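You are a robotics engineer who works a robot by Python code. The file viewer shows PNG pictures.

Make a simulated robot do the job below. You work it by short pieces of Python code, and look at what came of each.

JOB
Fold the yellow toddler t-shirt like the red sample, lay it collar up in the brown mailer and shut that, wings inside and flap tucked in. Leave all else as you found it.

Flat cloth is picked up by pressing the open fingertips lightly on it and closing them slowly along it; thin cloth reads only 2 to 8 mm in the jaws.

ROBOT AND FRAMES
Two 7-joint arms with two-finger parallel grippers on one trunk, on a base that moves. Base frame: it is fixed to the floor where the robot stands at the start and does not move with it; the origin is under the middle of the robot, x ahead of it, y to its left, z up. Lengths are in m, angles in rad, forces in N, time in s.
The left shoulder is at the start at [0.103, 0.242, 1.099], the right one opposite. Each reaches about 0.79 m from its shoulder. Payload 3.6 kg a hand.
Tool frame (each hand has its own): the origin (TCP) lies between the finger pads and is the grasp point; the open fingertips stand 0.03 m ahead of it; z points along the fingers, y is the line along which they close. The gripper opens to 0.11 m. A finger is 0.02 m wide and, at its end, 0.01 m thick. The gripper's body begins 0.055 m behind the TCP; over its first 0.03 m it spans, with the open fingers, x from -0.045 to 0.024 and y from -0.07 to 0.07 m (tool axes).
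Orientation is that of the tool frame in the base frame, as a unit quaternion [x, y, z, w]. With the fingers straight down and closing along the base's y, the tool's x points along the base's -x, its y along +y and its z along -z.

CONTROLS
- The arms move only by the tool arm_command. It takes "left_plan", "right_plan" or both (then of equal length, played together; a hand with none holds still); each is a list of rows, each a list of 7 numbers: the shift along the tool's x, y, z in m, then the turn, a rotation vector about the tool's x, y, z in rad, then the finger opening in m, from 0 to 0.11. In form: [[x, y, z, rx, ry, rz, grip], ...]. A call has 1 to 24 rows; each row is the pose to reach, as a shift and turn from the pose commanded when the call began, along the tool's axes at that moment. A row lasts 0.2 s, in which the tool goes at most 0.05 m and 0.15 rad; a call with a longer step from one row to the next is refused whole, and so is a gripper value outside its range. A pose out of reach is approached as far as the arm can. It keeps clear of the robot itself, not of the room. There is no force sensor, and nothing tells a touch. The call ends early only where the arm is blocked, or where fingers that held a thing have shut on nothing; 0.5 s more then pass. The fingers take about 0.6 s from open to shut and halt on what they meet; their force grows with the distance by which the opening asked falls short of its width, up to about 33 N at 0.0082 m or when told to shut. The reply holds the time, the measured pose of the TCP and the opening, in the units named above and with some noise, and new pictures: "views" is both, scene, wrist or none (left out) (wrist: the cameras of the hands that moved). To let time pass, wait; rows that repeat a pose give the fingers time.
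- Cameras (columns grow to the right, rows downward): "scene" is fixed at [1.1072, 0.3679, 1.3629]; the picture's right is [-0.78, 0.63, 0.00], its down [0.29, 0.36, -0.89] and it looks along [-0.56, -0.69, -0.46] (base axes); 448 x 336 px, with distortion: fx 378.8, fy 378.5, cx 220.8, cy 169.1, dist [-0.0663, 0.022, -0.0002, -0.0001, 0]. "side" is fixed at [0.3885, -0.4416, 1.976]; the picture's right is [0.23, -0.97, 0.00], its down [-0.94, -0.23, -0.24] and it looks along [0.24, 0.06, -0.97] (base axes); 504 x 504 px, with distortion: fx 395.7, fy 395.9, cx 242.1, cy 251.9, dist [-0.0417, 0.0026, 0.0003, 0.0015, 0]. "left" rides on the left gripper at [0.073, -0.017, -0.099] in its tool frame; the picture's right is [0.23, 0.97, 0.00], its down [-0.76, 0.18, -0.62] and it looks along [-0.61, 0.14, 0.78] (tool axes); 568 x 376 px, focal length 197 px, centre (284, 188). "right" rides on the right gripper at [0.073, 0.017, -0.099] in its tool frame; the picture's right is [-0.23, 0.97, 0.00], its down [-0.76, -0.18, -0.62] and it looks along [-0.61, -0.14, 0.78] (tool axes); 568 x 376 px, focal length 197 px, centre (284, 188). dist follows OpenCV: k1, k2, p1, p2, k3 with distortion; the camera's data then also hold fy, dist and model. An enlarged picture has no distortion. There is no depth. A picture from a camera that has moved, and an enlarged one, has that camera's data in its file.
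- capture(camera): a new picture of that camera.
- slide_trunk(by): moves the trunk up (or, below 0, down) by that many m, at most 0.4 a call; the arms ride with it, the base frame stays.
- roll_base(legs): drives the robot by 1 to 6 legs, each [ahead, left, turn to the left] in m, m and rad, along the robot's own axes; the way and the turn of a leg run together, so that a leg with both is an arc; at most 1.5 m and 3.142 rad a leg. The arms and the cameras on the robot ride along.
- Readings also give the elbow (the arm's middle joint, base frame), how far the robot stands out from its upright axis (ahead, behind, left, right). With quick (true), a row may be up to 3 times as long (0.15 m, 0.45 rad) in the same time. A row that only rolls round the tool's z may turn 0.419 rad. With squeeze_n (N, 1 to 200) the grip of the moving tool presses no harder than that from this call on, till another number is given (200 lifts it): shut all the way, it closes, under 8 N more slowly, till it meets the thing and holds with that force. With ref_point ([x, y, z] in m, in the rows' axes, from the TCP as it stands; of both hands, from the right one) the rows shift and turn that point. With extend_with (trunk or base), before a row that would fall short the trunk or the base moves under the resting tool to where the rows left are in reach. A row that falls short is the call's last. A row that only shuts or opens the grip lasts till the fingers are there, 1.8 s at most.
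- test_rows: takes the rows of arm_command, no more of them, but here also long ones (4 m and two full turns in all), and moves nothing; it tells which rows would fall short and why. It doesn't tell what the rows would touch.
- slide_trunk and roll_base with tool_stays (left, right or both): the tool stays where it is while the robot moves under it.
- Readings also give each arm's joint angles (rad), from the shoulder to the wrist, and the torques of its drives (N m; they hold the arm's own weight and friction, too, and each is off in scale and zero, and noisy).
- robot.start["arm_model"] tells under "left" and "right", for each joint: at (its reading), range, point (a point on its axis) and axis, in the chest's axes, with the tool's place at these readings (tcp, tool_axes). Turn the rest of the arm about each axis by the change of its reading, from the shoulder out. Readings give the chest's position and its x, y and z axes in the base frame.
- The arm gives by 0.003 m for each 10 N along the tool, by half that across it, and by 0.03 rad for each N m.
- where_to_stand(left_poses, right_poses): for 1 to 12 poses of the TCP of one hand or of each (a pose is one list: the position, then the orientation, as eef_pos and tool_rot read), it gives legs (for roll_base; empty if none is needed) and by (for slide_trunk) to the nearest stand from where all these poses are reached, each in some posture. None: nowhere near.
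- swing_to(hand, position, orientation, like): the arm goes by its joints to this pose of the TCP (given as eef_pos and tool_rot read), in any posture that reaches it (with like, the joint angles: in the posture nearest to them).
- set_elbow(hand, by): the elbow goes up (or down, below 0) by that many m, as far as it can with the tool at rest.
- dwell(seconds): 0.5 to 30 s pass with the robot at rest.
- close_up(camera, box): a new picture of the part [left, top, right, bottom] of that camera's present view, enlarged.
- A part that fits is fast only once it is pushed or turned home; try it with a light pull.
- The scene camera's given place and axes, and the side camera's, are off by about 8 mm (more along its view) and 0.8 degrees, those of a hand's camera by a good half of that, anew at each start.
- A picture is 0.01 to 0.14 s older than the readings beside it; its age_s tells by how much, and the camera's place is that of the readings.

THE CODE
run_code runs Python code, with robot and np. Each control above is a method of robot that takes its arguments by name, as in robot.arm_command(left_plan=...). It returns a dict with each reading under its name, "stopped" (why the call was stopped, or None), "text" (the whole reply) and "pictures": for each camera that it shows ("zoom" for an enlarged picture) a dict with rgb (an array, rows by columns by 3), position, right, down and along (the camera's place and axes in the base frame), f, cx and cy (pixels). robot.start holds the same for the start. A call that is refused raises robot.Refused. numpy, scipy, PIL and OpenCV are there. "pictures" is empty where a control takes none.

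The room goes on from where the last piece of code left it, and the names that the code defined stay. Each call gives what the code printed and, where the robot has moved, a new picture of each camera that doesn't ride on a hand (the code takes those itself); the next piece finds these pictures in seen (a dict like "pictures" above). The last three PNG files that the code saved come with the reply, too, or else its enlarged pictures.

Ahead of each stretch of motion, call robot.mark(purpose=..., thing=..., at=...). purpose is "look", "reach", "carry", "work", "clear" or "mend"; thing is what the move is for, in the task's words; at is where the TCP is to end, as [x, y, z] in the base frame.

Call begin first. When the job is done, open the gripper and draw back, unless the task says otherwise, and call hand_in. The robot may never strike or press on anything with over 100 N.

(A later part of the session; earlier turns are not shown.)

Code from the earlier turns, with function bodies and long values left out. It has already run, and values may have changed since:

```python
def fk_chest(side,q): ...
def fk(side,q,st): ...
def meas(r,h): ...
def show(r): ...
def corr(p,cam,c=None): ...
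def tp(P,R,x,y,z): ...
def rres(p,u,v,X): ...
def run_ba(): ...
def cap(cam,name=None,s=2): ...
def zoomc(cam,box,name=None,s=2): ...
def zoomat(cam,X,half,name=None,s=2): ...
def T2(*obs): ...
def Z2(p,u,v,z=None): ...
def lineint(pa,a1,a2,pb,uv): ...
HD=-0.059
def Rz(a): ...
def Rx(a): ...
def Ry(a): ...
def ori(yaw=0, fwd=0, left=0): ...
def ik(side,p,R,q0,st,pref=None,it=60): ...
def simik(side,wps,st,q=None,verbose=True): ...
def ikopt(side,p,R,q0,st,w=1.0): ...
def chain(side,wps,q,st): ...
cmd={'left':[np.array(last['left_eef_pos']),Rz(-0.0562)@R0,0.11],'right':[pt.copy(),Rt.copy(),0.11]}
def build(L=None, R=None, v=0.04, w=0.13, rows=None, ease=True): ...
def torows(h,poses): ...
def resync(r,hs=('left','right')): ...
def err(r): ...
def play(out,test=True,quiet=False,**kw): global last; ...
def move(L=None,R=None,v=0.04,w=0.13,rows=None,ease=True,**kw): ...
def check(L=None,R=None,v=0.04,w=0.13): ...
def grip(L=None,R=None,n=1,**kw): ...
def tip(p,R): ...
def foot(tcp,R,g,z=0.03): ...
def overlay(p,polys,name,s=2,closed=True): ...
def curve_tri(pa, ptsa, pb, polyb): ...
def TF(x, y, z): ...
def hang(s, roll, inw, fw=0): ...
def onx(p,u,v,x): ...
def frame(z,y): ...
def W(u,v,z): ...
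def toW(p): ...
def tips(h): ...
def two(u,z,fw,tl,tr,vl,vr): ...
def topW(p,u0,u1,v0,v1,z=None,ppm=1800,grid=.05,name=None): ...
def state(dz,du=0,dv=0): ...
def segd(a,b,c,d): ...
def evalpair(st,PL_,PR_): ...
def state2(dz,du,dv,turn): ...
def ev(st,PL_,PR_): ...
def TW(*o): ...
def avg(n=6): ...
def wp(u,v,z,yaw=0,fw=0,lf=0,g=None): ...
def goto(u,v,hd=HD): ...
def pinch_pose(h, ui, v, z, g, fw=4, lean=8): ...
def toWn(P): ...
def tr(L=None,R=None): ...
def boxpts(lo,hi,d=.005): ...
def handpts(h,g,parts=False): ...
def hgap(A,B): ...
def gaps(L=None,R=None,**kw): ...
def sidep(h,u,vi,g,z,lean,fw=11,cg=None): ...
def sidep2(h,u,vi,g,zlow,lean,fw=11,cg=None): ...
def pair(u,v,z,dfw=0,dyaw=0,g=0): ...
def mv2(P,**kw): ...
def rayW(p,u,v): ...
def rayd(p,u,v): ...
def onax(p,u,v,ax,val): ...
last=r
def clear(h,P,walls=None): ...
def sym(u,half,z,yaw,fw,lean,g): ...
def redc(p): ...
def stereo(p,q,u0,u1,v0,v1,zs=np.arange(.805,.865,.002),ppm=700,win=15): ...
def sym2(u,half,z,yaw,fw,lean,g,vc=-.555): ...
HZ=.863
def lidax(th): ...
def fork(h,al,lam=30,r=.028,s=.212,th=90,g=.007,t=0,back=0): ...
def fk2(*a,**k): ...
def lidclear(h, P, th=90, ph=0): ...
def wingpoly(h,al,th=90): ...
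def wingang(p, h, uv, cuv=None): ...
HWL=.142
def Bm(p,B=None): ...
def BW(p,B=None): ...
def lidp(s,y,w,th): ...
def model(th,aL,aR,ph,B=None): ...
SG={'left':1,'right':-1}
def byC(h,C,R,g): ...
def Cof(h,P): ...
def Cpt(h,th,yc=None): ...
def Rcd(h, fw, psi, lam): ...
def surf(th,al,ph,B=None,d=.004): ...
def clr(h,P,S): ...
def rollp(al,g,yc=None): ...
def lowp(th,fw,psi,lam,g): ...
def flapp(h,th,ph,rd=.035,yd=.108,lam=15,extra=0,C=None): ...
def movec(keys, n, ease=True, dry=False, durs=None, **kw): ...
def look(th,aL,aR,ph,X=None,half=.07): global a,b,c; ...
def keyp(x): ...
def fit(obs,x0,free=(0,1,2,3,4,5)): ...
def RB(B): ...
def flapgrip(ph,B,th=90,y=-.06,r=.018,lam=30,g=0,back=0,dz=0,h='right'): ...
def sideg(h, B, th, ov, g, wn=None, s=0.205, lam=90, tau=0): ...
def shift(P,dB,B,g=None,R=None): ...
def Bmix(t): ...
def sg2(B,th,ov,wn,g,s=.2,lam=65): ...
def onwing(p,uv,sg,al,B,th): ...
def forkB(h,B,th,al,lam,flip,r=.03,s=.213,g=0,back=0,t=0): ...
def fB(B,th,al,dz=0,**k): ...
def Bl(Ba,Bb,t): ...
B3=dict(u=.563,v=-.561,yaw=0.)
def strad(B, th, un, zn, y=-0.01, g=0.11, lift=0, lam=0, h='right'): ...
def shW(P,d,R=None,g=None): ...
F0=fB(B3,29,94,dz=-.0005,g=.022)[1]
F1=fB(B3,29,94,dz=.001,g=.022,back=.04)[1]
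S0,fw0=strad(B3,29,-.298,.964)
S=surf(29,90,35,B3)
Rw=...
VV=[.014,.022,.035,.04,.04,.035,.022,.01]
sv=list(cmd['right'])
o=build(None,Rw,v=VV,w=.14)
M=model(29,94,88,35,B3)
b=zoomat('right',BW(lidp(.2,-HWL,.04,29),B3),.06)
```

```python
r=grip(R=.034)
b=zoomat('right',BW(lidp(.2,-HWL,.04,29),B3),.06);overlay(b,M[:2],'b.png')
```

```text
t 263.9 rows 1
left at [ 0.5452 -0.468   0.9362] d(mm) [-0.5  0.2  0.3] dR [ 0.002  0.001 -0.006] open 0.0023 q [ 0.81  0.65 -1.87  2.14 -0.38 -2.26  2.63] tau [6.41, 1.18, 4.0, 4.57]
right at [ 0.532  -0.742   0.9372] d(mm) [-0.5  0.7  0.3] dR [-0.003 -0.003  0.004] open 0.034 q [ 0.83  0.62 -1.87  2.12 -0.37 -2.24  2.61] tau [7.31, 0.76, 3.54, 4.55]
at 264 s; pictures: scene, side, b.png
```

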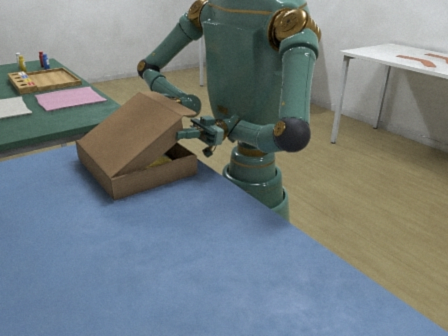

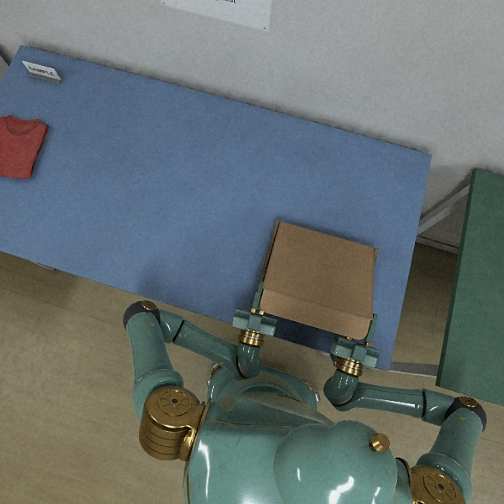

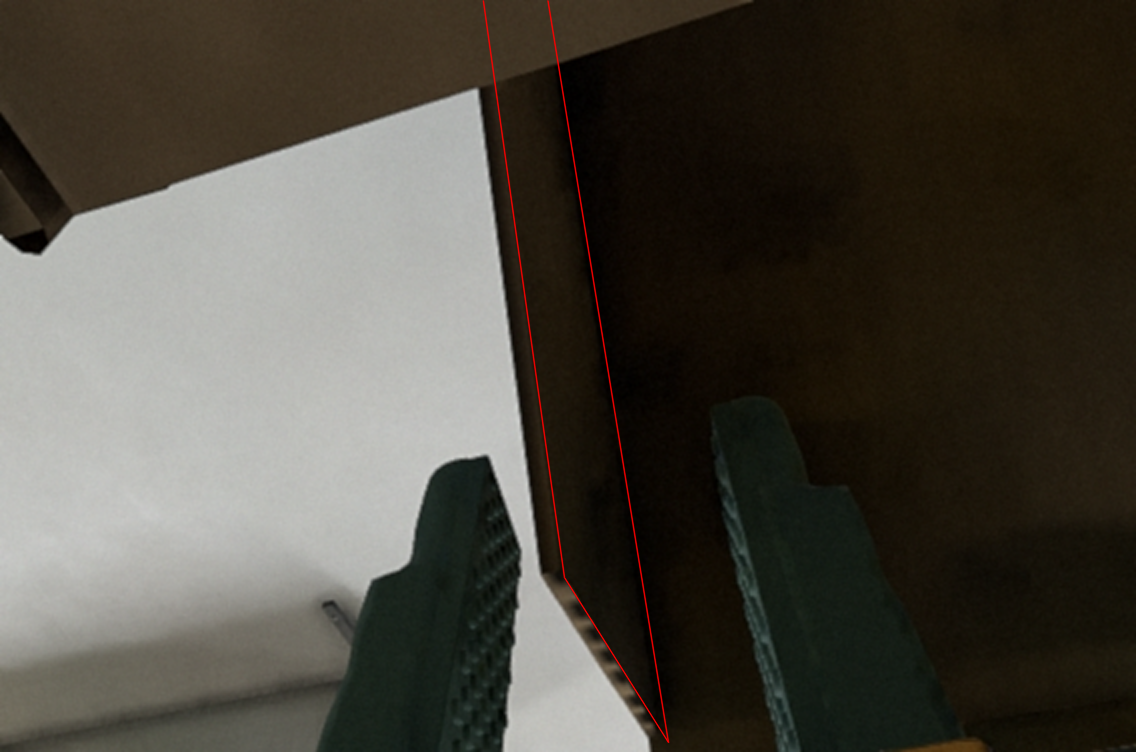

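```python
S0,fw0=strad(B3,29,-.298,.965,y=0,lift=.002)
F1=fB(B3,29,94,dz=.001,g=.034,back=.04)[1]
Rw=[F1,wp(.335,-.765,.938,3,92,3,.034),wp(.402,-.798,.955,10,72,4,.045),wp(.435,-.785,1.0,35,42,6,.065),wp(.40,-.685,1.035,68,16,8,.092),wp(.338,-.592,1.02,86,4,3,.11),shW(S0,[0,0,.022]),S0]
o=build(None,Rw,v=VV,w=.14);print(min(min(clr('right',y,S).values(),default=99) for y in o['right'][:-1]))
r=move(R=Rw,v=VV,w=.14)
M=model(29,94,88,35,B3)
b=zoomat('right',BW([-.25,0,.95],B3),.09);overlay(b,M,'b.png')
a=zoomc('scene',[70,60,250,195]);overlay(a,M,'a.png')
c=zoomc('side',[230,200,450,420]);overlay(c,M,'c.png')
```

```text
6
t 270.9 rows 30
left at [ 0.5451 -0.4678  0.936 ] d(mm) [-0.6  0.4  0.1] dR [ 0.004 -0.002 -0.005] open 0.0023 q [ 0.81  0.65 -1.87  2.14 -0.38 -2.26  2.63] tau [6.46, 1.18, 3.79, 4.57]
right at [ 0.5264 -0.6025  0.9979] d(mm) [ 0.  -0.  -0.2] dR [0.002 0.001 0.001] open 0.11 q [ 1.99  0.17 -1.89  1.94  2.11 -1.45  0.55] tau [12.66, 1.42, 6.45, -1.39]
at 271 s; pictures: scene, side, b.png, a.png, c.png
```

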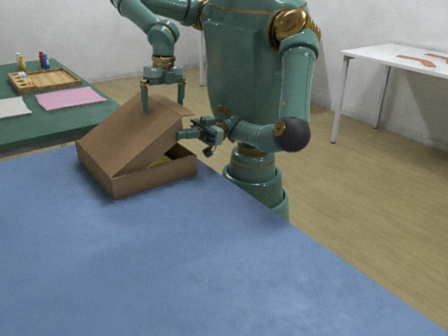

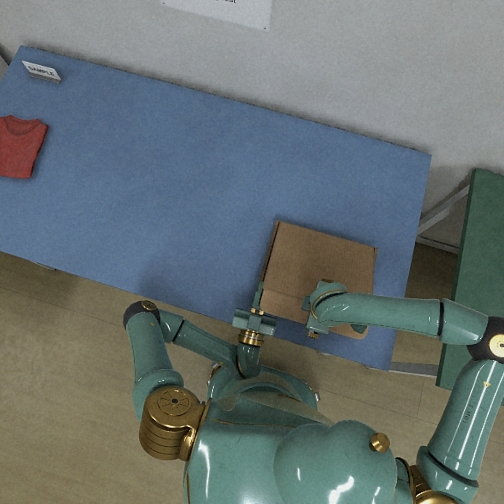

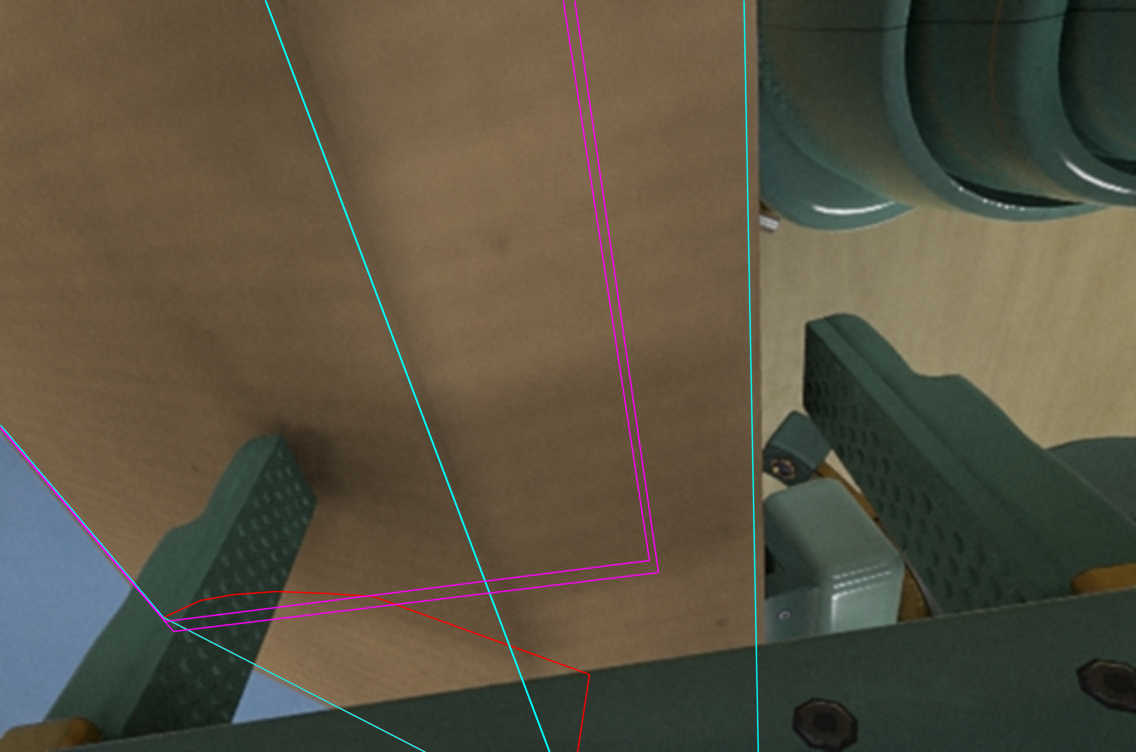

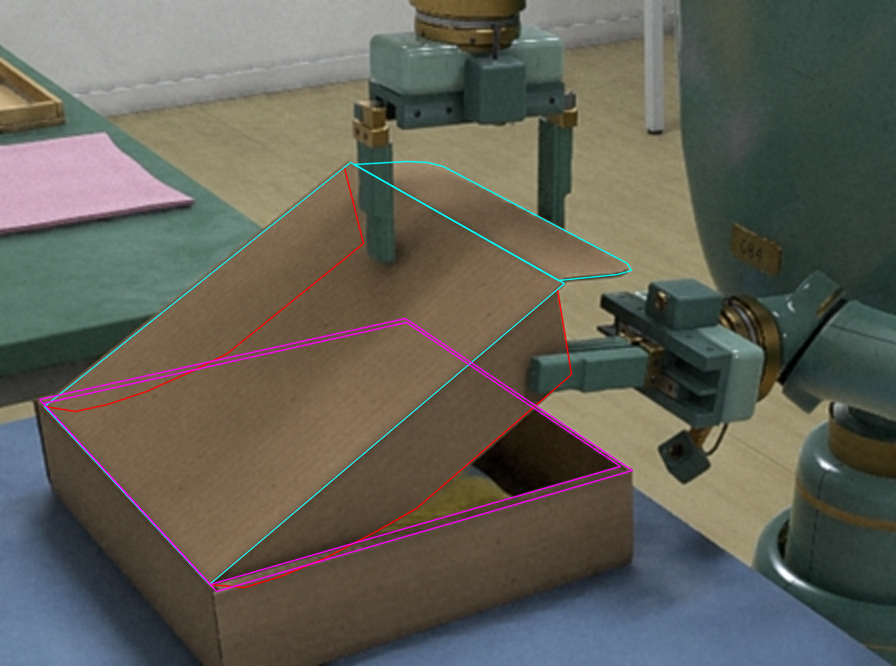

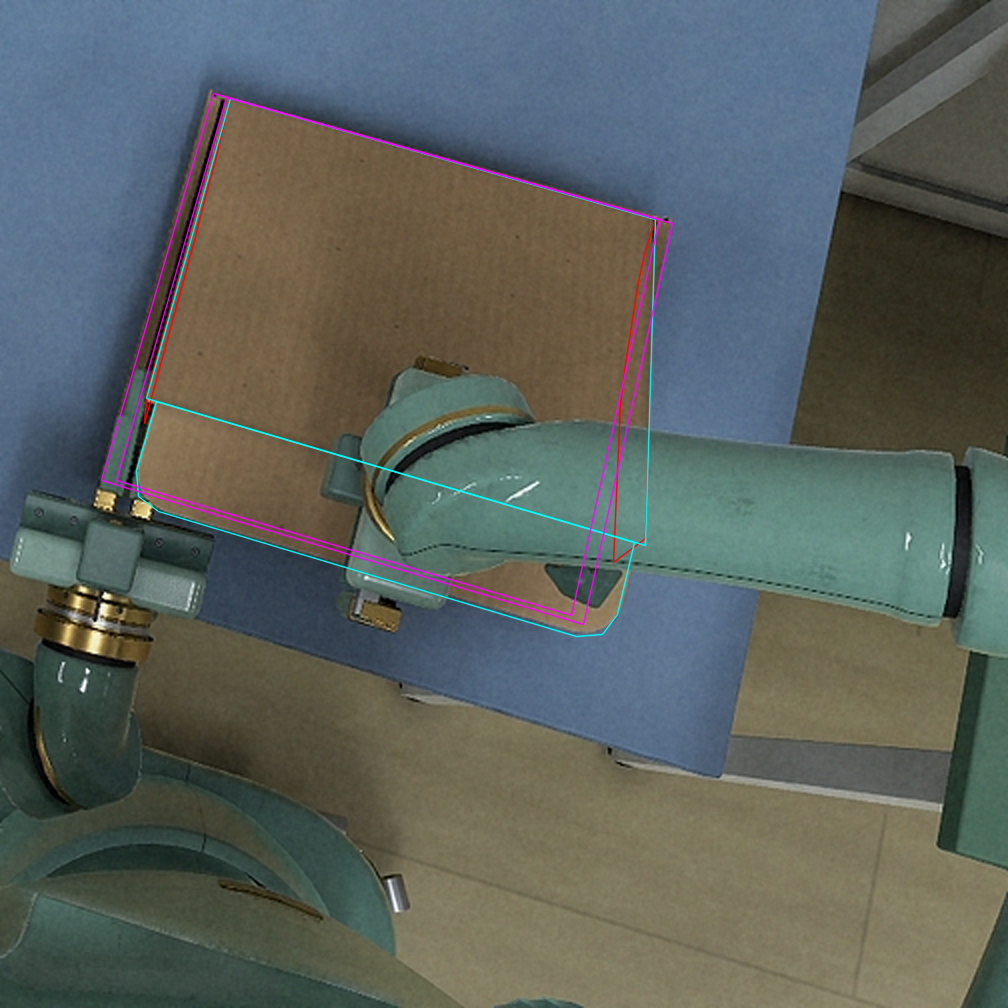

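```python
L0=fB(B3,29,94,dz=-.0005,g=.034)[0];L1=fB(B3,29,94,dz=.001,g=.034,back=.04)[0]
def hook(du=0,z=.843,fw=12,yaw=0,y=.03,g=.10): 
    R=ori(yaw,fw,-5);return (tip(BW([.0025+.01/np.cos(np.radians(fw))+(.864-.843)*np.tan(np.radians(fw))+du,y,z],B3),R),R,g)
Lw=[L1,wp(.335,-.357,.938,-3,92,-3,.034),wp(.402,-.324,.955,-6,72,-4,.045),wp(.475,-.335,.985,-6,45,-6,.065),wp(.555,-.42,.965,-3,24,-7,.09),hook(.012,.915,15),hook(.008,.862),hook()]
T=[(29,-.298,.965),(29,-.298,.965),(29,-.298,.965),(25,-.305,.945),(21,-.311,.925),(18,-.314,.91),(17,-.315,.906),(17,-.315,.906)]
Rw=[tuple(cmd['right'])]*3+[strad(B3,*t,y=0)[0] for t in T[3:]]
PUSH=[(17,-.303,.902),(17,-.292,.893),(17,-.277,.884),(16.5,-.262,.881),(16.5,-.253,.881)]
DOWN=[(13,-.254,.872),(9,-.257,.869)]
PP=[strad(B3,*t,y=0) for t in PUSH+DOWN];print([p[1] for p in PP])
print(tr([L0]+Lw+[Lw[-1]]*len(PP),[Rw[0]]+Rw+[p[0] for p in PP]))
sv=list(cmd['left']);cmd['left']=list(L0);VL=[.014,.022,.035,.04,.04,.035,.02,.01];o=build(Lw,Rw,v=VL,w=.14);cmd['left']=sv
S29=surf(29,87,35,B3);S17=surf(17,87,35,B3);n=len(o['left'])
for i,(x,y) in enumerate(zip(o['left'],o['right'])): print(i,clr('left',x,S29 if i<n*.62 else S17),round(hgap(x,y),3),'rz %.3f'%y[0][2],end=' | ')
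print();print([round(hgap(hook(),p[0]),3) for p in PP])
for t,p,ph in zip(PUSH+DOWN,PP,(35,55,73,92,103,100,98)): print(t,clr('right',p[0],surf(t[0],88,ph,B3)))
```

```text
[np.float64(11.7), np.float64(14.9), np.float64(17.6), np.float64(15.7), np.float64(14.2), np.float64(14.0), np.float64(10.0)]
every row is in reach
0 {'far-wing': 7} 0.055 rz 0.998 | 1 {'far-wing': 7} 0.055 rz 0.998 | 2 {'far-wing': 10} 0.056 rz 0.998 | 3 {'far-wing': 14} 0.058 rz 0.998 | 4 {} 0.064 rz 0.998 | 5 {'near-wing': 10} 0.082 rz 0.998 | 6 {'near-wing': 13} 0.107 rz 0.998 | 7 {} 0.127 rz 0.998 | 8 {} 0.137 rz 0.998 | 9 {} 0.136 rz 0.998 | 10 {} 0.131 rz 0.997 | 11 {} 0.128 rz 0.993 | 12 {} 0.129 rz 0.985 | 13 {} 0.133 rz 0.979 | 14 {} 0.13 rz 0.973 | 15 {} 0.122 rz 0.967 | 16 {} 0.105 rz 0.962 | 17 {} 0.088 rz 0.958 | 18 {} 0.089 rz 0.954 | 19 {} 0.1 rz 0.951 | 20 {} 0.104 rz 0.950 | 21 {} 0.102 rz 0.948 | 22 {} 0.1 rz 0.947 | 23 {'far-lid': 13, 'near-lid': 14} 0.098 rz 0.946 | 24 {'far-lid': 10, 'near-lid': 11} 0.094 rz 0.946 | 25 {'far-lid': 6, 'near-lid': 7} 0.09 rz 0.946 | 26 {'far-lid': 2, 'near-lid': 3} 0.087 rz 0.946 | 
[np.float64(0.076), np.float64(0.069), np.float64(0.057), np.float64(0.042), np.float64(0.033), np.float64(0.036), np.float64(0.035)]
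(17, -0.303, 0.902) {'near-flap': 4, 'far-lid': 2}
(17, -0.292, 0.893) {'near-flap': 2, 'far-lid': 2}
(17, -0.277, 0.884) {'near-flap': 1, 'far-lid': 2}
(16.5, -0.262, 0.881) {'near-flap': 1, 'near-rim': 15, 'far-lid': 2}
(16.5, -0.253, 0.881) {'near-flap': 2, 'near-rim': 14, 'far-lid': 2}
(13, -0.254, 0.872) {'near-lid': 14, 'near-flap': 1, 'near-rim': 5, 'far-lid': 2}
(9, -0.257, 0.869) {'near-lid': 7, 'near-flap': 2, 'near-rim': 3, 'far-lid': 2}
at 271 s; pictures: scene, side
```

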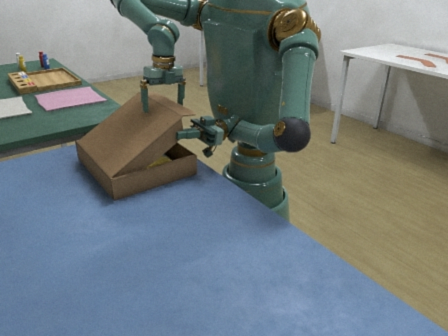

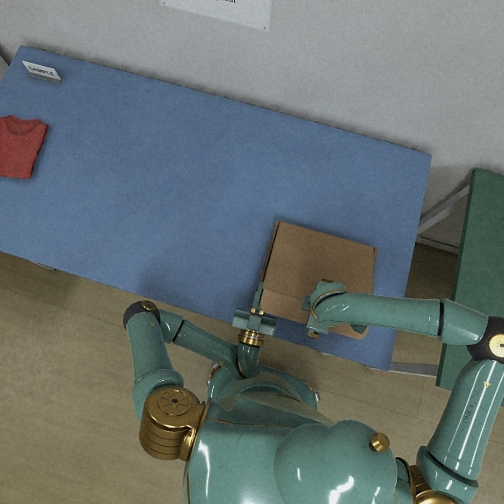

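```python
print(L0,Lw,Rw,VL,PUSH,DOWN,B3)
p=zoomc('side',[230,200,450,420],'a.png')
p=zoomc('scene',[70,60,250,195],'b.png')
p=cap('right','c.png')
```

```text
(array([ 0.54570831, -0.46817466,  0.93593609]), array([[ 0.15384999,  0.02506237,  0.98777632],
       [-0.06415236,  0.99782243, -0.01532529],
       [-0.98600946, -0.06101039,  0.15512278]]), 0.034) [(array([ 0.50619726, -0.46756165,  0.93123118]), array([[ 0.15384999,  0.02506237,  0.98777632],
       [-0.06415236,  0.99782243, -0.01532529],
       [-0.98600946, -0.06101039,  0.15512278]]), 0.034), (array([ 0.52531118, -0.39709004,  0.93692743]), array([[ 0.03740316,  0.0907477 ,  0.99517127],
       [ 0.016409  ,  0.99567808, -0.09141064],
       [-0.99916553,  0.01974881,  0.03575243]]), 0.034), (array([ 0.59563294, -0.36757873,  0.9642152 ]), array([[-0.29917141,  0.12912452,  0.9454223 ],
       [ 0.08393082,  0.99052233, -0.10872498],
       [-0.95050096,  0.04682266, -0.3071735 ]]), 0.045), (array([ 0.67525051, -0.38205925,  1.00606525]), array([[-0.69436322,  0.17112568,  0.69898191],
       [ 0.10631069,  0.98504996, -0.13555303],
       [-0.71172871, -0.01981379, -0.70217495]]), 0.065), (array([ 0.75912778, -0.47143369,  0.99218923]), array([[-0.90791742,  0.13137006,  0.39802999],
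       [ 0.08047766,  0.9865825 , -0.14205043],
       [-0.41135059, -0.09693754, -0.90630779]]), 0.09), (array([ 0.79534745, -0.5857334 ,  0.94386492]), array([[-0.96493604,  0.07007377,  0.25295872],
       [ 0.04562675,  0.99381366, -0.10125514],
       [-0.25848916, -0.08616305, -0.96216386]]), 0.1), (array([ 0.7915873 , -0.58550058,  0.8912311 ]), array([[-0.97699603,  0.06782577,  0.20218412],
       [ 0.0485945 ,  0.99393864, -0.09861317],
       [-0.20764713, -0.08651964, -0.97437006]]), 0.1), (array([ 0.78360122, -0.58502885,  0.8722311 ]), array([[-0.97699603,  0.06782577,  0.20218412],
       [ 0.0485945 ,  0.99393864, -0.09861317],
       [-0.20764713, -0.08651964, -0.97437006]]), 0.1)] [(array([ 0.52635438, -0.60248605,  0.99810672]), array([[-5.89657761e-02, -9.96615012e-01,  5.72848555e-02],
       [-9.98260005e-01,  5.88686088e-02, -3.38373365e-03],
       [-1.38777878e-17, -5.73847047e-02, -9.98352140e-01]]), np.float64(0.11)), (array([ 0.52635438, -0.60248605,  0.99810672]), array([[-5.89657761e-02, -9.96615012e-01,  5.72848555e-02],
       [-9.98260005e-01,  5.88686088e-02, -3.38373365e-03],
       [-1.38777878e-17, -5.73847047e-02, -9.98352140e-01]]), np.float64(0.11)), (array([ 0.52635438, -0.60248605,  0.99810672]), array([[-5.89657761e-02, -9.96615012e-01,  5.72848555e-02],
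       [-9.98260005e-01,  5.88686088e-02, -3.38373365e-03],
       [-1.38777878e-17, -5.73847047e-02, -9.98352140e-01]]), np.float64(0.11)), (array([ 0.51795889, -0.60199015,  0.98027136]), array([[-5.89657761e-02, -9.93405988e-01,  9.83238492e-02],
       [-9.98260005e-01,  5.86790564e-02, -5.80784771e-03],
       [-2.18703345e-17, -9.84952305e-02, -9.95137523e-01]]), 0.11), (array([ 0.50979695, -0.60150803,  0.96327124]), array([[-5.89657761e-02, -9.85853993e-01,  1.56891497e-01],
       [-9.98260005e-01,  5.82329709e-02, -9.26735406e-03],
       [-3.48976323e-17, -1.57164964e-01, -9.87572364e-01]]), 0.11), (array([ 0.50525891, -0.60123998,  0.95019528]), array([[-5.89657761e-02, -9.78909188e-01,  1.95601222e-01],
       [-9.98260005e-01,  5.78227514e-02, -1.15538816e-02],
       [-4.35078996e-17, -1.95942160e-01, -9.80615455e-01]]), 0.11), (array([ 0.50412491, -0.60117299,  0.94635729]), array([[-5.89657761e-02, -9.78243270e-01,  1.98904858e-01],
       [-9.98260005e-01,  5.77834165e-02, -1.17490226e-02],
       [-4.42427327e-17, -1.99251554e-01, -9.79948375e-01]]), 0.11), (array([ 0.50412491, -0.60117299,  0.94635729]), array([[-5.89657761e-02, -9.78243270e-01,  1.98904858e-01],
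       [-9.98260005e-01,  5.77834165e-02, -1.17490226e-02],
       [-4.42427327e-17, -1.99251554e-01, -9.79948375e-01]]), 0.11)] [0.014, 0.022, 0.035, 0.04, 0.04, 0.035, 0.02, 0.01] [(17, -0.303, 0.902), (17, -0.292, 0.893), (17, -0.277, 0.884), (16.5, -0.262, 0.881), (16.5, -0.253, 0.881)] [(13, -0.254, 0.872), (9, -0.257, 0.869)] {'u': 0.563, 'v': -0.561, 'yaw': 0.0}
at 271 s; pictures: a.png, b.png, c.png
```

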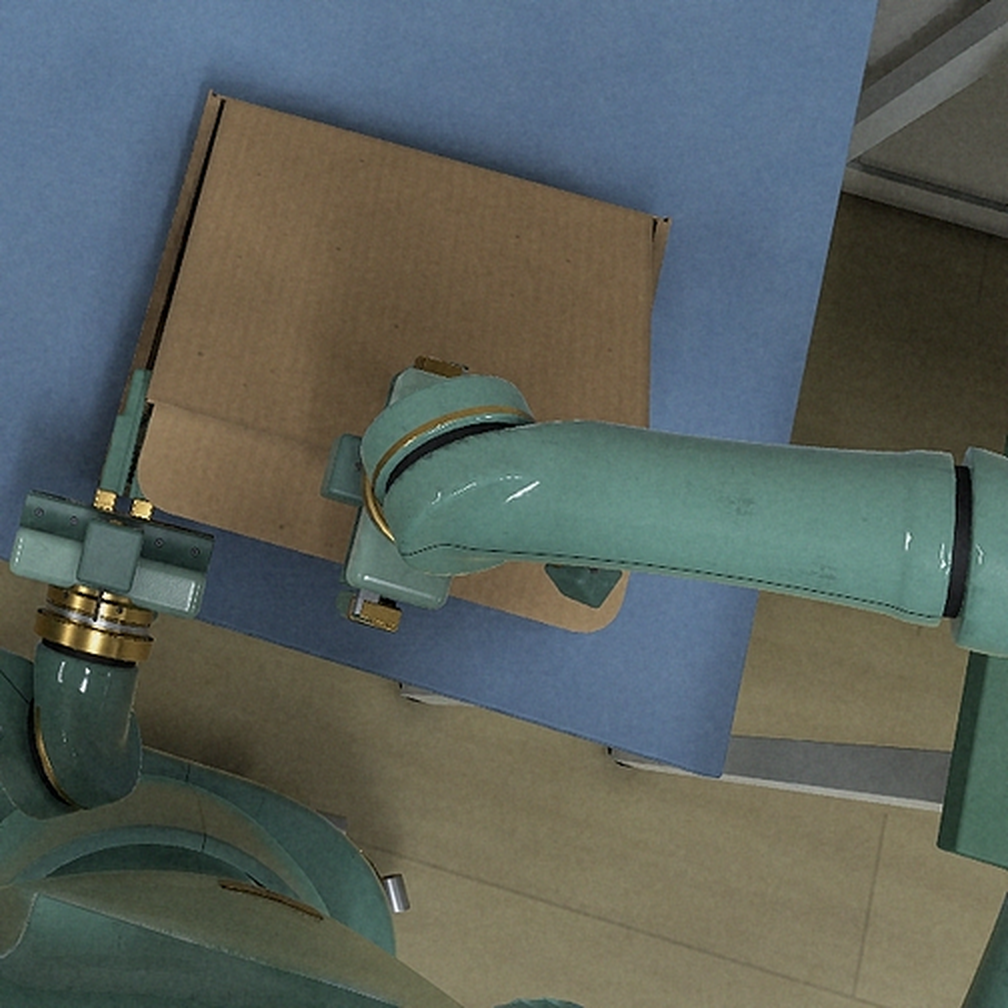

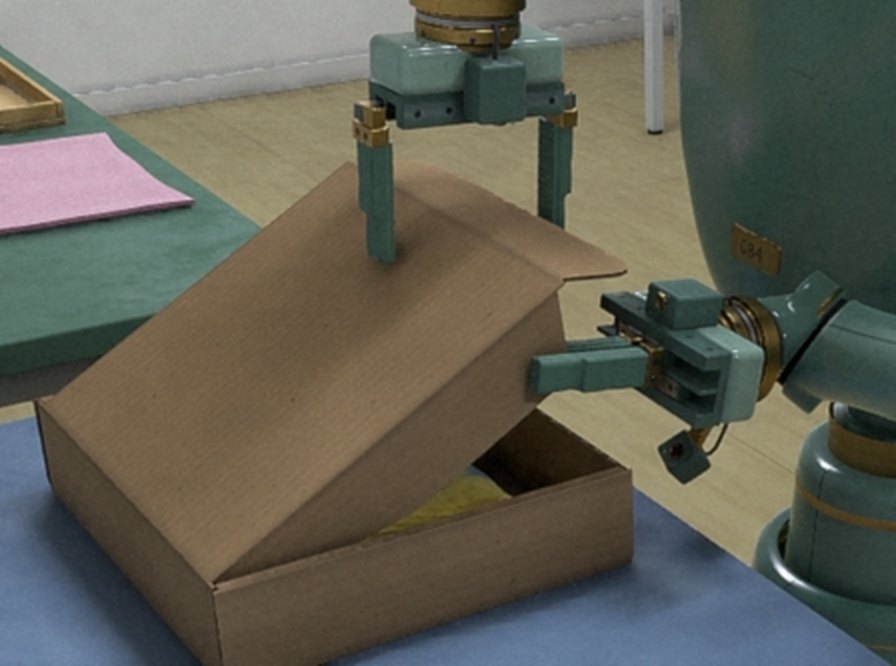

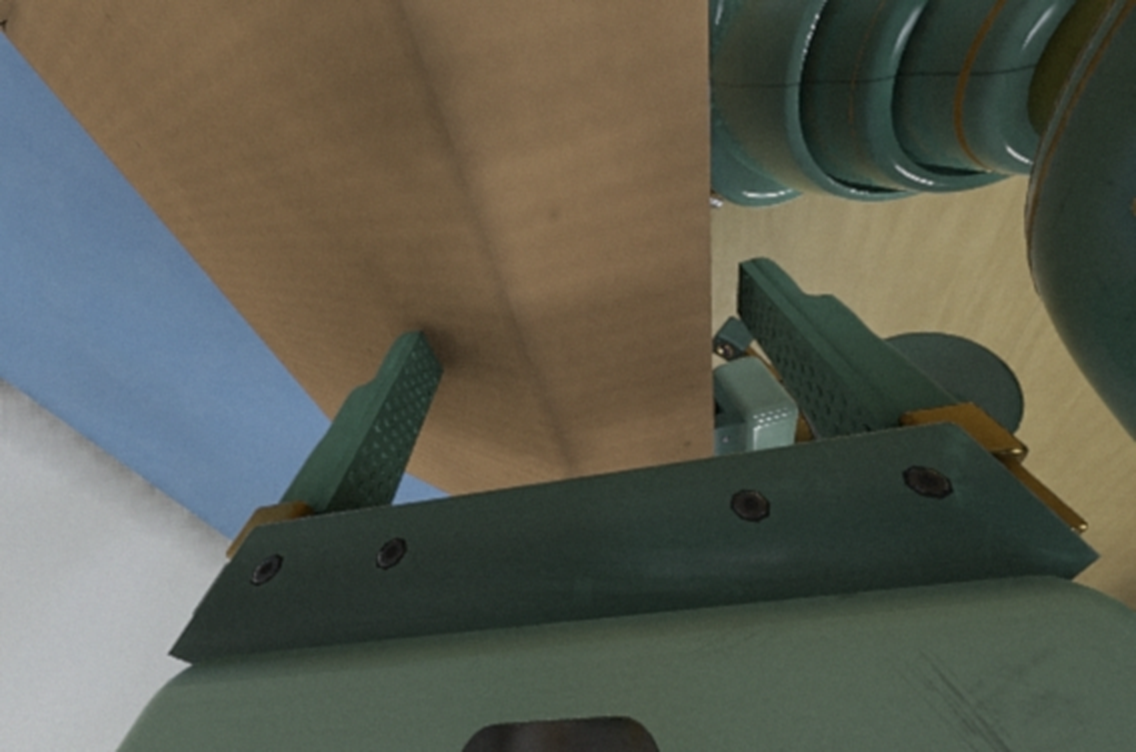

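```python
robot.mark(purpose='work',thing='lid of the brown mailer (lower it, left hand goes behind the mailer as a stop)',at=[float(x) for x in Rw[-1][0]])
r=move(L=[L0],rows=3,ease=False)
r=move(L=Lw,R=Rw,v=VL,w=.14)
err(r)
p=zoomc('side',[230,200,450,420],'a.png')
p=zoomc('scene',[70,60,250,195],'b.png')
p=cap('right','c.png')
```

```text
t 272.4 rows 3
left at [ 0.5454 -0.4677  0.9363] d(mm) [-0.3  0.5  0.4] dR [-0.002  0.006 -0.006] open 0.0342 q [ 0.81  0.66 -1.86  2.14 -0.37 -2.26  2.62] tau [7.3, 1.53, 3.98, 4.73]
right at [ 0.5264 -0.6025  0.998 ] d(mm) [ 0.  -0.  -0.1] dR [0.002 0.001 0.001] open 0.11 q [ 1.99  0.17 -1.89  1.94  2.11 -1.45  0.55] tau [13.04, 0.95, 6.34, -1.24]
t 278.7 rows 27
left at [ 0.7838 -0.5848  0.8717] d(mm) [ 0.2  0.2 -0.5] dR [-0.003  0.001  0.002] open 0.0985 q [ 1.49  0.07 -1.74  0.82  1.8  -1.28  1.18] tau [17.61, -0.61, 5.23, -0.24]
right at [ 0.5042 -0.6007  0.9468] d(mm) [0.1 0.5 0.4] dR [-0.001 -0.002 -0.001] open 0.11 q [ 1.94  0.08 -2.02  2.06  1.78 -1.37  0.81] tau [11.9, 0.32, 5.91, -0.21]
left at [ 0.7838 -0.5848  0.8717] d(mm) [ 0.2  0.2 -0.5] dR [-0.003  0.001  0.002] open 0.0985 q [ 1.49  0.07 -1.74  0.82  1.8  -1.28  1.18] tau [17.61, -0.61, 5.23, -0.24]
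right at [ 0.5042 -0.6007  0.9468] d(mm) [0.1 0.5 0.4] dR [-0.001 -0.002 -0.001] open 0.11 q [ 1.94  0.08 -2.02  2.06  1.78 -1.37  0.81] tau [11.9, 0.32, 5.91, -0.21]
at 279 s; pictures: scene, side, a.png, b.png, c.png
```

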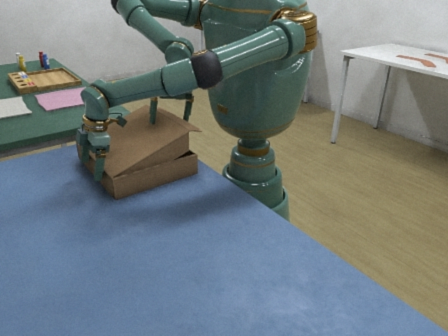

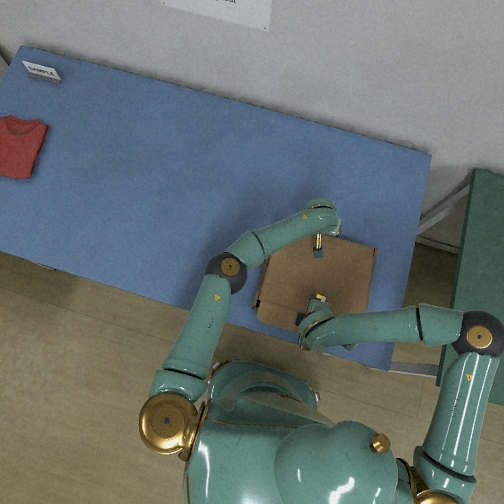

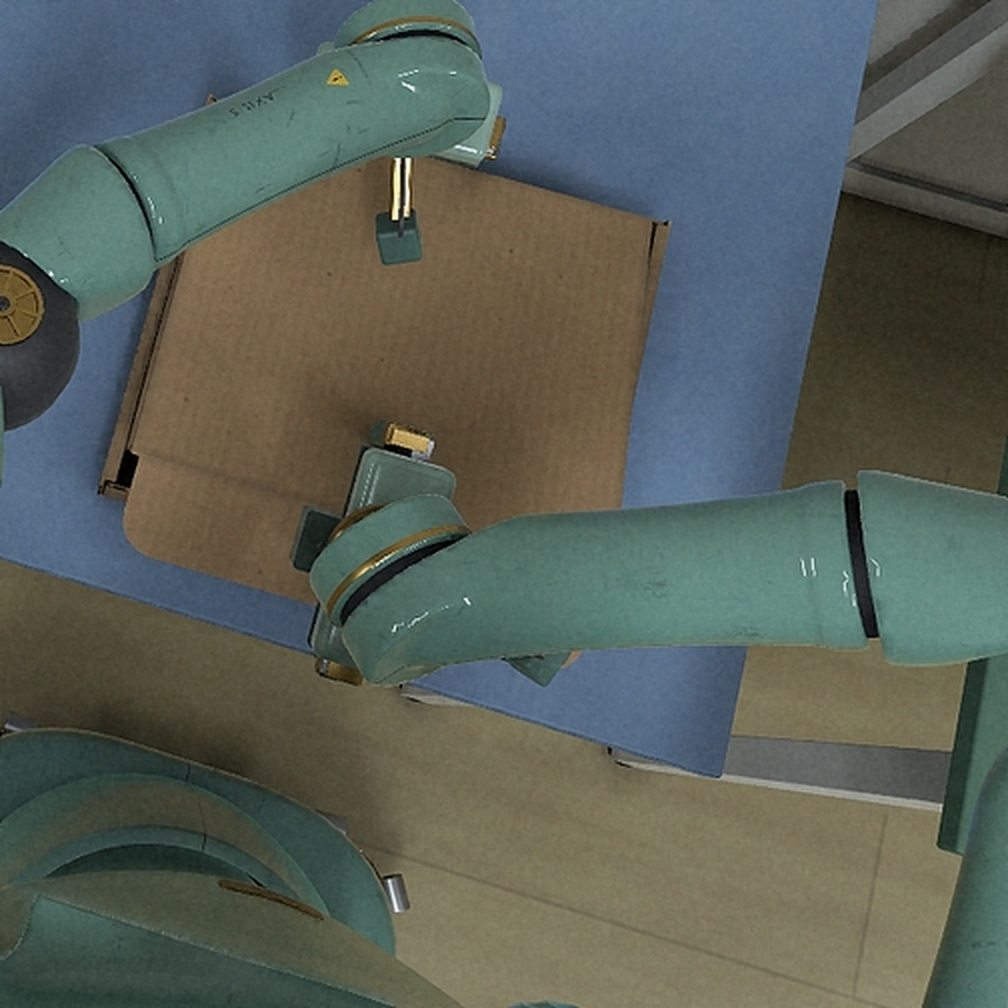

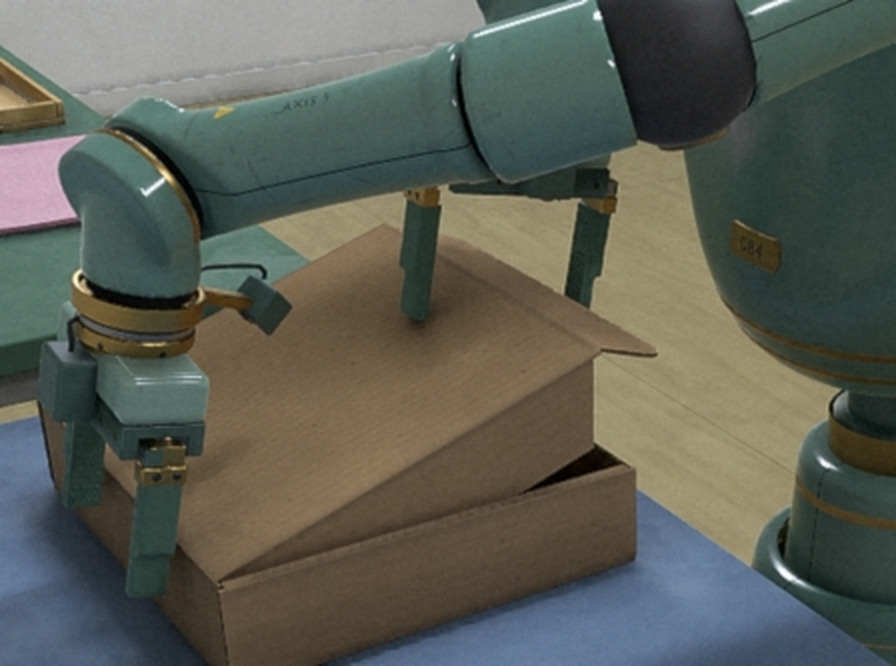

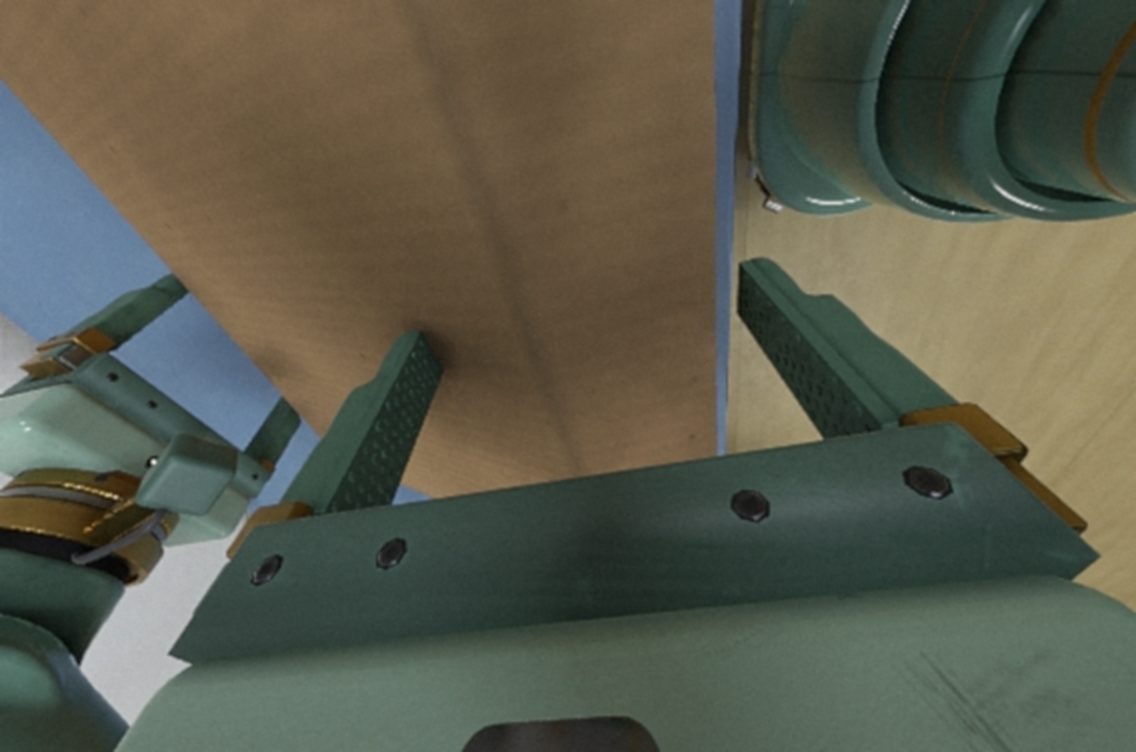

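```python
p=zoomc('side',[230,200,450,420]);overlay(p,model(17,90,90,35,B3),'a.png')
p=zoomc('scene',[70,60,250,195]);overlay(p,model(17,90,90,35,B3),'b.png')
p=cap('left');overlay(p,model(17,90,90,35,B3),'c.png')
```

```text
at 279 s; pictures: a.png, b.png, c.png
```

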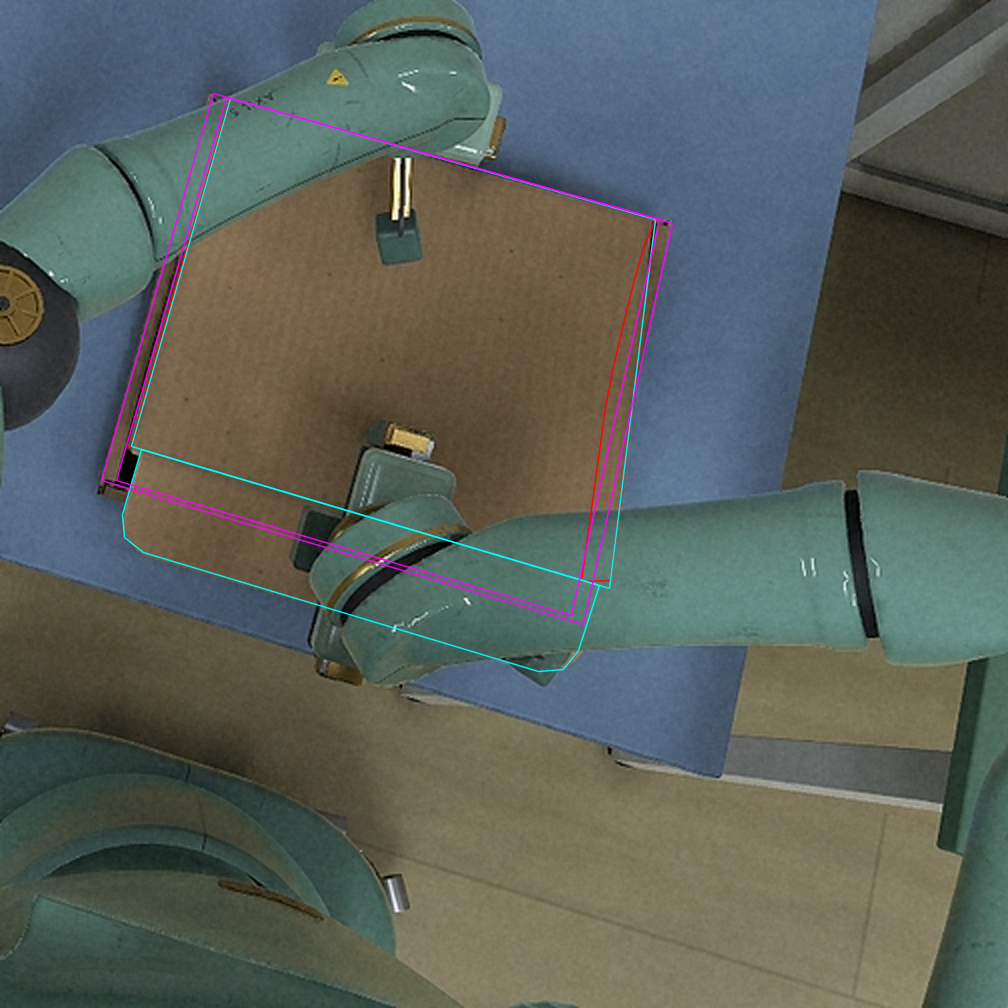

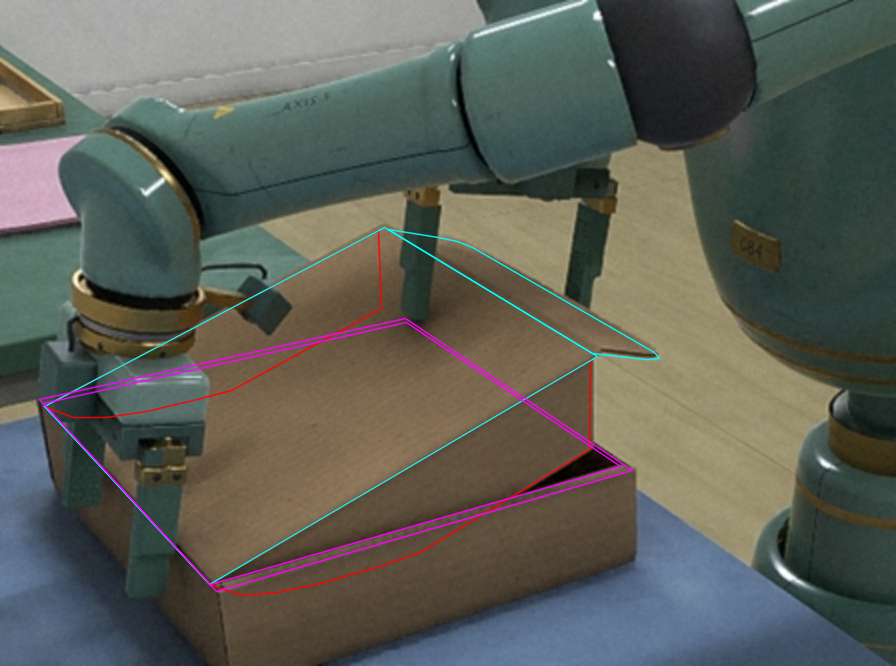

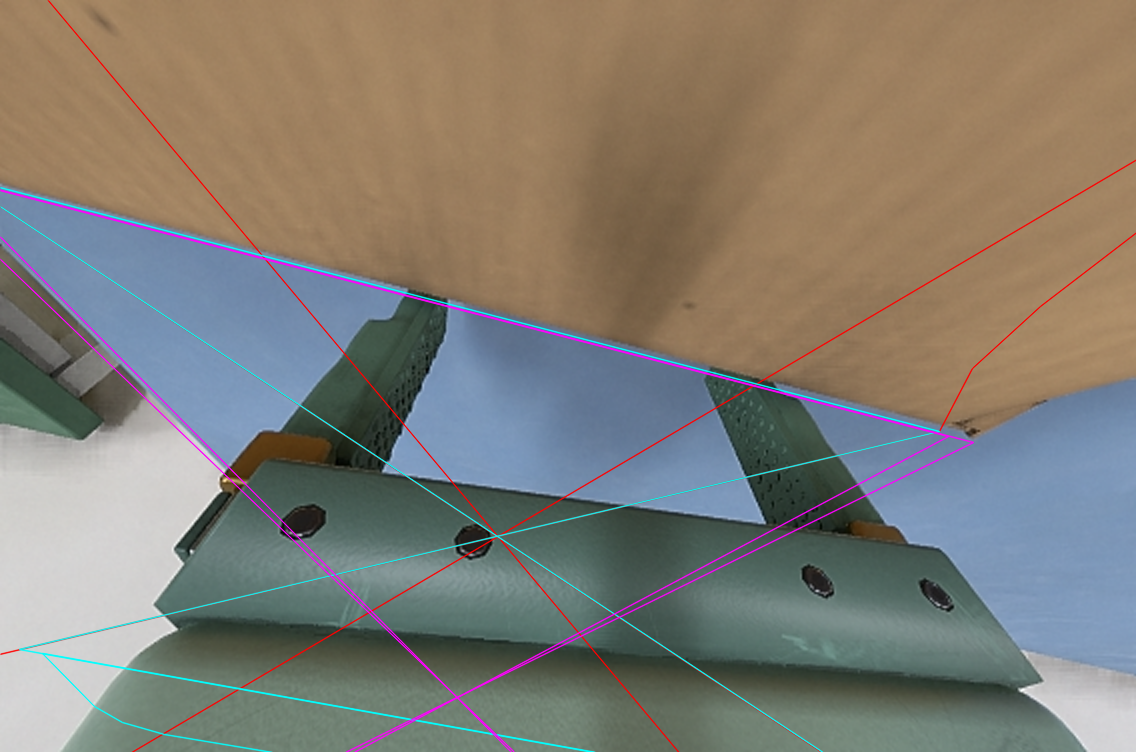

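```python
PP=[strad(B3,*t,y=0) for t in PUSH+DOWN]
print([q[1] for q in PP])
Wp=[q[0] for q in PP[:5]]
print(tr(R=Wp))
robot.mark(purpose='work',thing='flap of the brown mailer (bend it in)',at=[float(x) for x in Wp[-1][0]])
r=move(R=Wp,v=.008,w=.06)
err(r)
p=zoomc('side',[230,200,450,420]);overlay(p,model(16.5,90,90,105,B3),'a.png')
p=zoomc('scene',[130,90,230,165],'b.png')
p=cap('right','c.png')
```

```text
[np.float64(11.7), np.float64(14.9), np.float64(17.6), np.float64(15.7), np.float64(14.2), np.float64(14.0), np.float64(10.0)]
every row is in reach
STOP stopped in row 9 (right hand): the arm was blocked; the commanded pose is now the measured one t: 280.8
left_eef_pos: [0.7936, -0.58, 0.8728]
left_tool_rot: [0.027, 0.992, -0.047, 0.116]
left_opening: 0.0993
left_joint angles: [1.491, 0.059, -1.73, 0.782, 1.782, -1.264, 1.154]
left_joint torques: [16.54, -1.48, 4.71, 0.59, 0.64, -0.07, 0.58]
left_elbow: [0.5379, -0.3801, 1.1352]
right_eef_pos: [0.5415, -0.6006, 0.9342]
right_tool_rot: [-0.681, 0.709, -0.131, 0.128]
right_opening: 0.11
right_joint angles: [1.922, 0.063, -2.077, 2.021, 1.574, -1.386, 0.867]
right_joint torques: [10.25, 1.9, 4.59, -0.81, 0.44, 0.47, 0.13]
right_elbow: [0.5081, -0.8459, 1.259]
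right joints allow a turn abou
left at [ 0.7936 -0.58    0.8728] d(mm) [10.   5.   0.6] dR [-0.002 -0.025  0.006] open 0.0993 q [ 1.49  0.06 -1.73  0.78  1.78 -1.26  1.15] tau [16.54, -1.48, 4.71, 0.59]
right at [ 0.5415 -0.6006  0.9342] d(mm) [-22.6   4.1  10.7] dR [-0.003 -0.121  0.019] open 0.11 q [ 1.92  0.06 -2.08  2.02  1.57 -1.39  0.87] tau [10.25, 1.9, 4.59, -0.81]
Traceback (most recent call last):
  File "code145", line 7, in <module>
    err(r)
    ~~~^^^
  File "code20", line 37, in err
    p,R=meas(r,h);print(h,'at',p,'d(mm)',((p-cmd[h][0])*1000).round(1),'dR',Rot.from_matrix(R@cmd[h][1].T).as_rotvec().round(3),'open',r[h+'_opening'],'q',np.round(r[h+'_joint angles'],2),'tau',r[h+'_joint torques'][:4])
        ~~~~^^^^^
  File "code8", line 5, in meas
    def meas(r,h): return np.array(r[h+'_eef_pos'],float),Rot.from_quat(r[h+'_tool_rot']).as_matrix()
                                   ~^^^^^^^^^^^^^^
TypeError: 'NoneType' object is not subscriptable
at 281 s; pictures: scene, side
```

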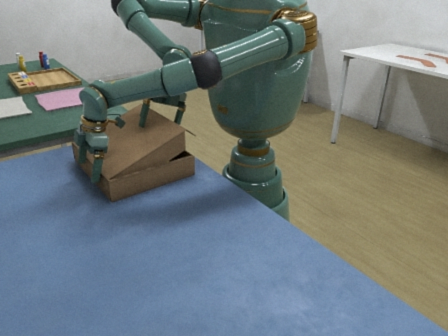

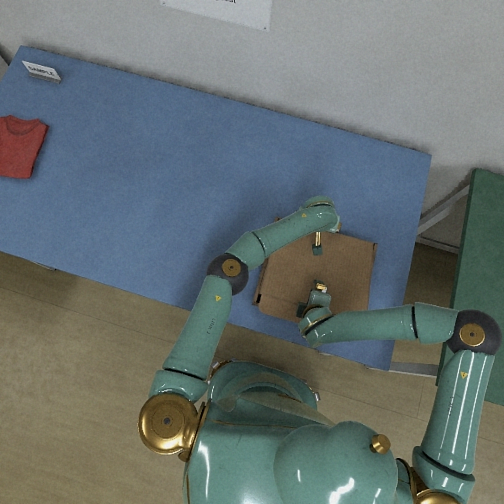

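```python
print(last['text'] if isinstance(last,dict) and 'text' in last else last)
p=zoomc('side',[230,200,450,420]);overlay(p,model(17,90,90,35,B3),'a.png')
p=zoomc('scene',[70,60,250,195],'b.png')
p=cap('right','c.png')
```

```text
t: 280.8
left_eef_pos: [0.7936, -0.58, 0.8728]
left_tool_rot: [0.027, 0.992, -0.047, 0.116]
left_opening: 0.0993
left_joint angles: [1.491, 0.059, -1.73, 0.782, 1.782, -1.264, 1.154]
left_joint torques: [16.54, -1.48, 4.71, 0.59, 0.64, -0.07, 0.58]
left_elbow: [0.5379, -0.3801, 1.1352]
right_eef_pos: [0.5415, -0.6006, 0.9342]
right_tool_rot: [-0.681, 0.709, -0.131, 0.128]
right_opening: 0.11
right_joint angles: [1.922, 0.063, -2.077, 2.021, 1.574, -1.386, 0.867]
right_joint torques: [10.25, 1.9, 4.59, -0.81, 0.44, 0.47, 0.13]
right_elbow: [0.5081, -0.8459, 1.259]
right joints allow a turn about the tool's z of: [2.094, -3.84]
trunk travel left (down, up): [-0.321, 0.443]
robot x, y, heading: [0.1511, -0.581, -0.07]
stands out: [0.67, 0.28, 0.3, 0.31]
chest position: [0.198, -0.5864, 1.2066]
chest axes: [[0.9889, -0.0716, -0.1305], [0.0722, 0.9974, -0.0005], [0.1302, -0.009, 0.9914]]
stopped in row 9 (right hand): the arm was blocked; the commanded pose is now the measured one
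at 281 s; pictures: a.png, b.png, c.png
```

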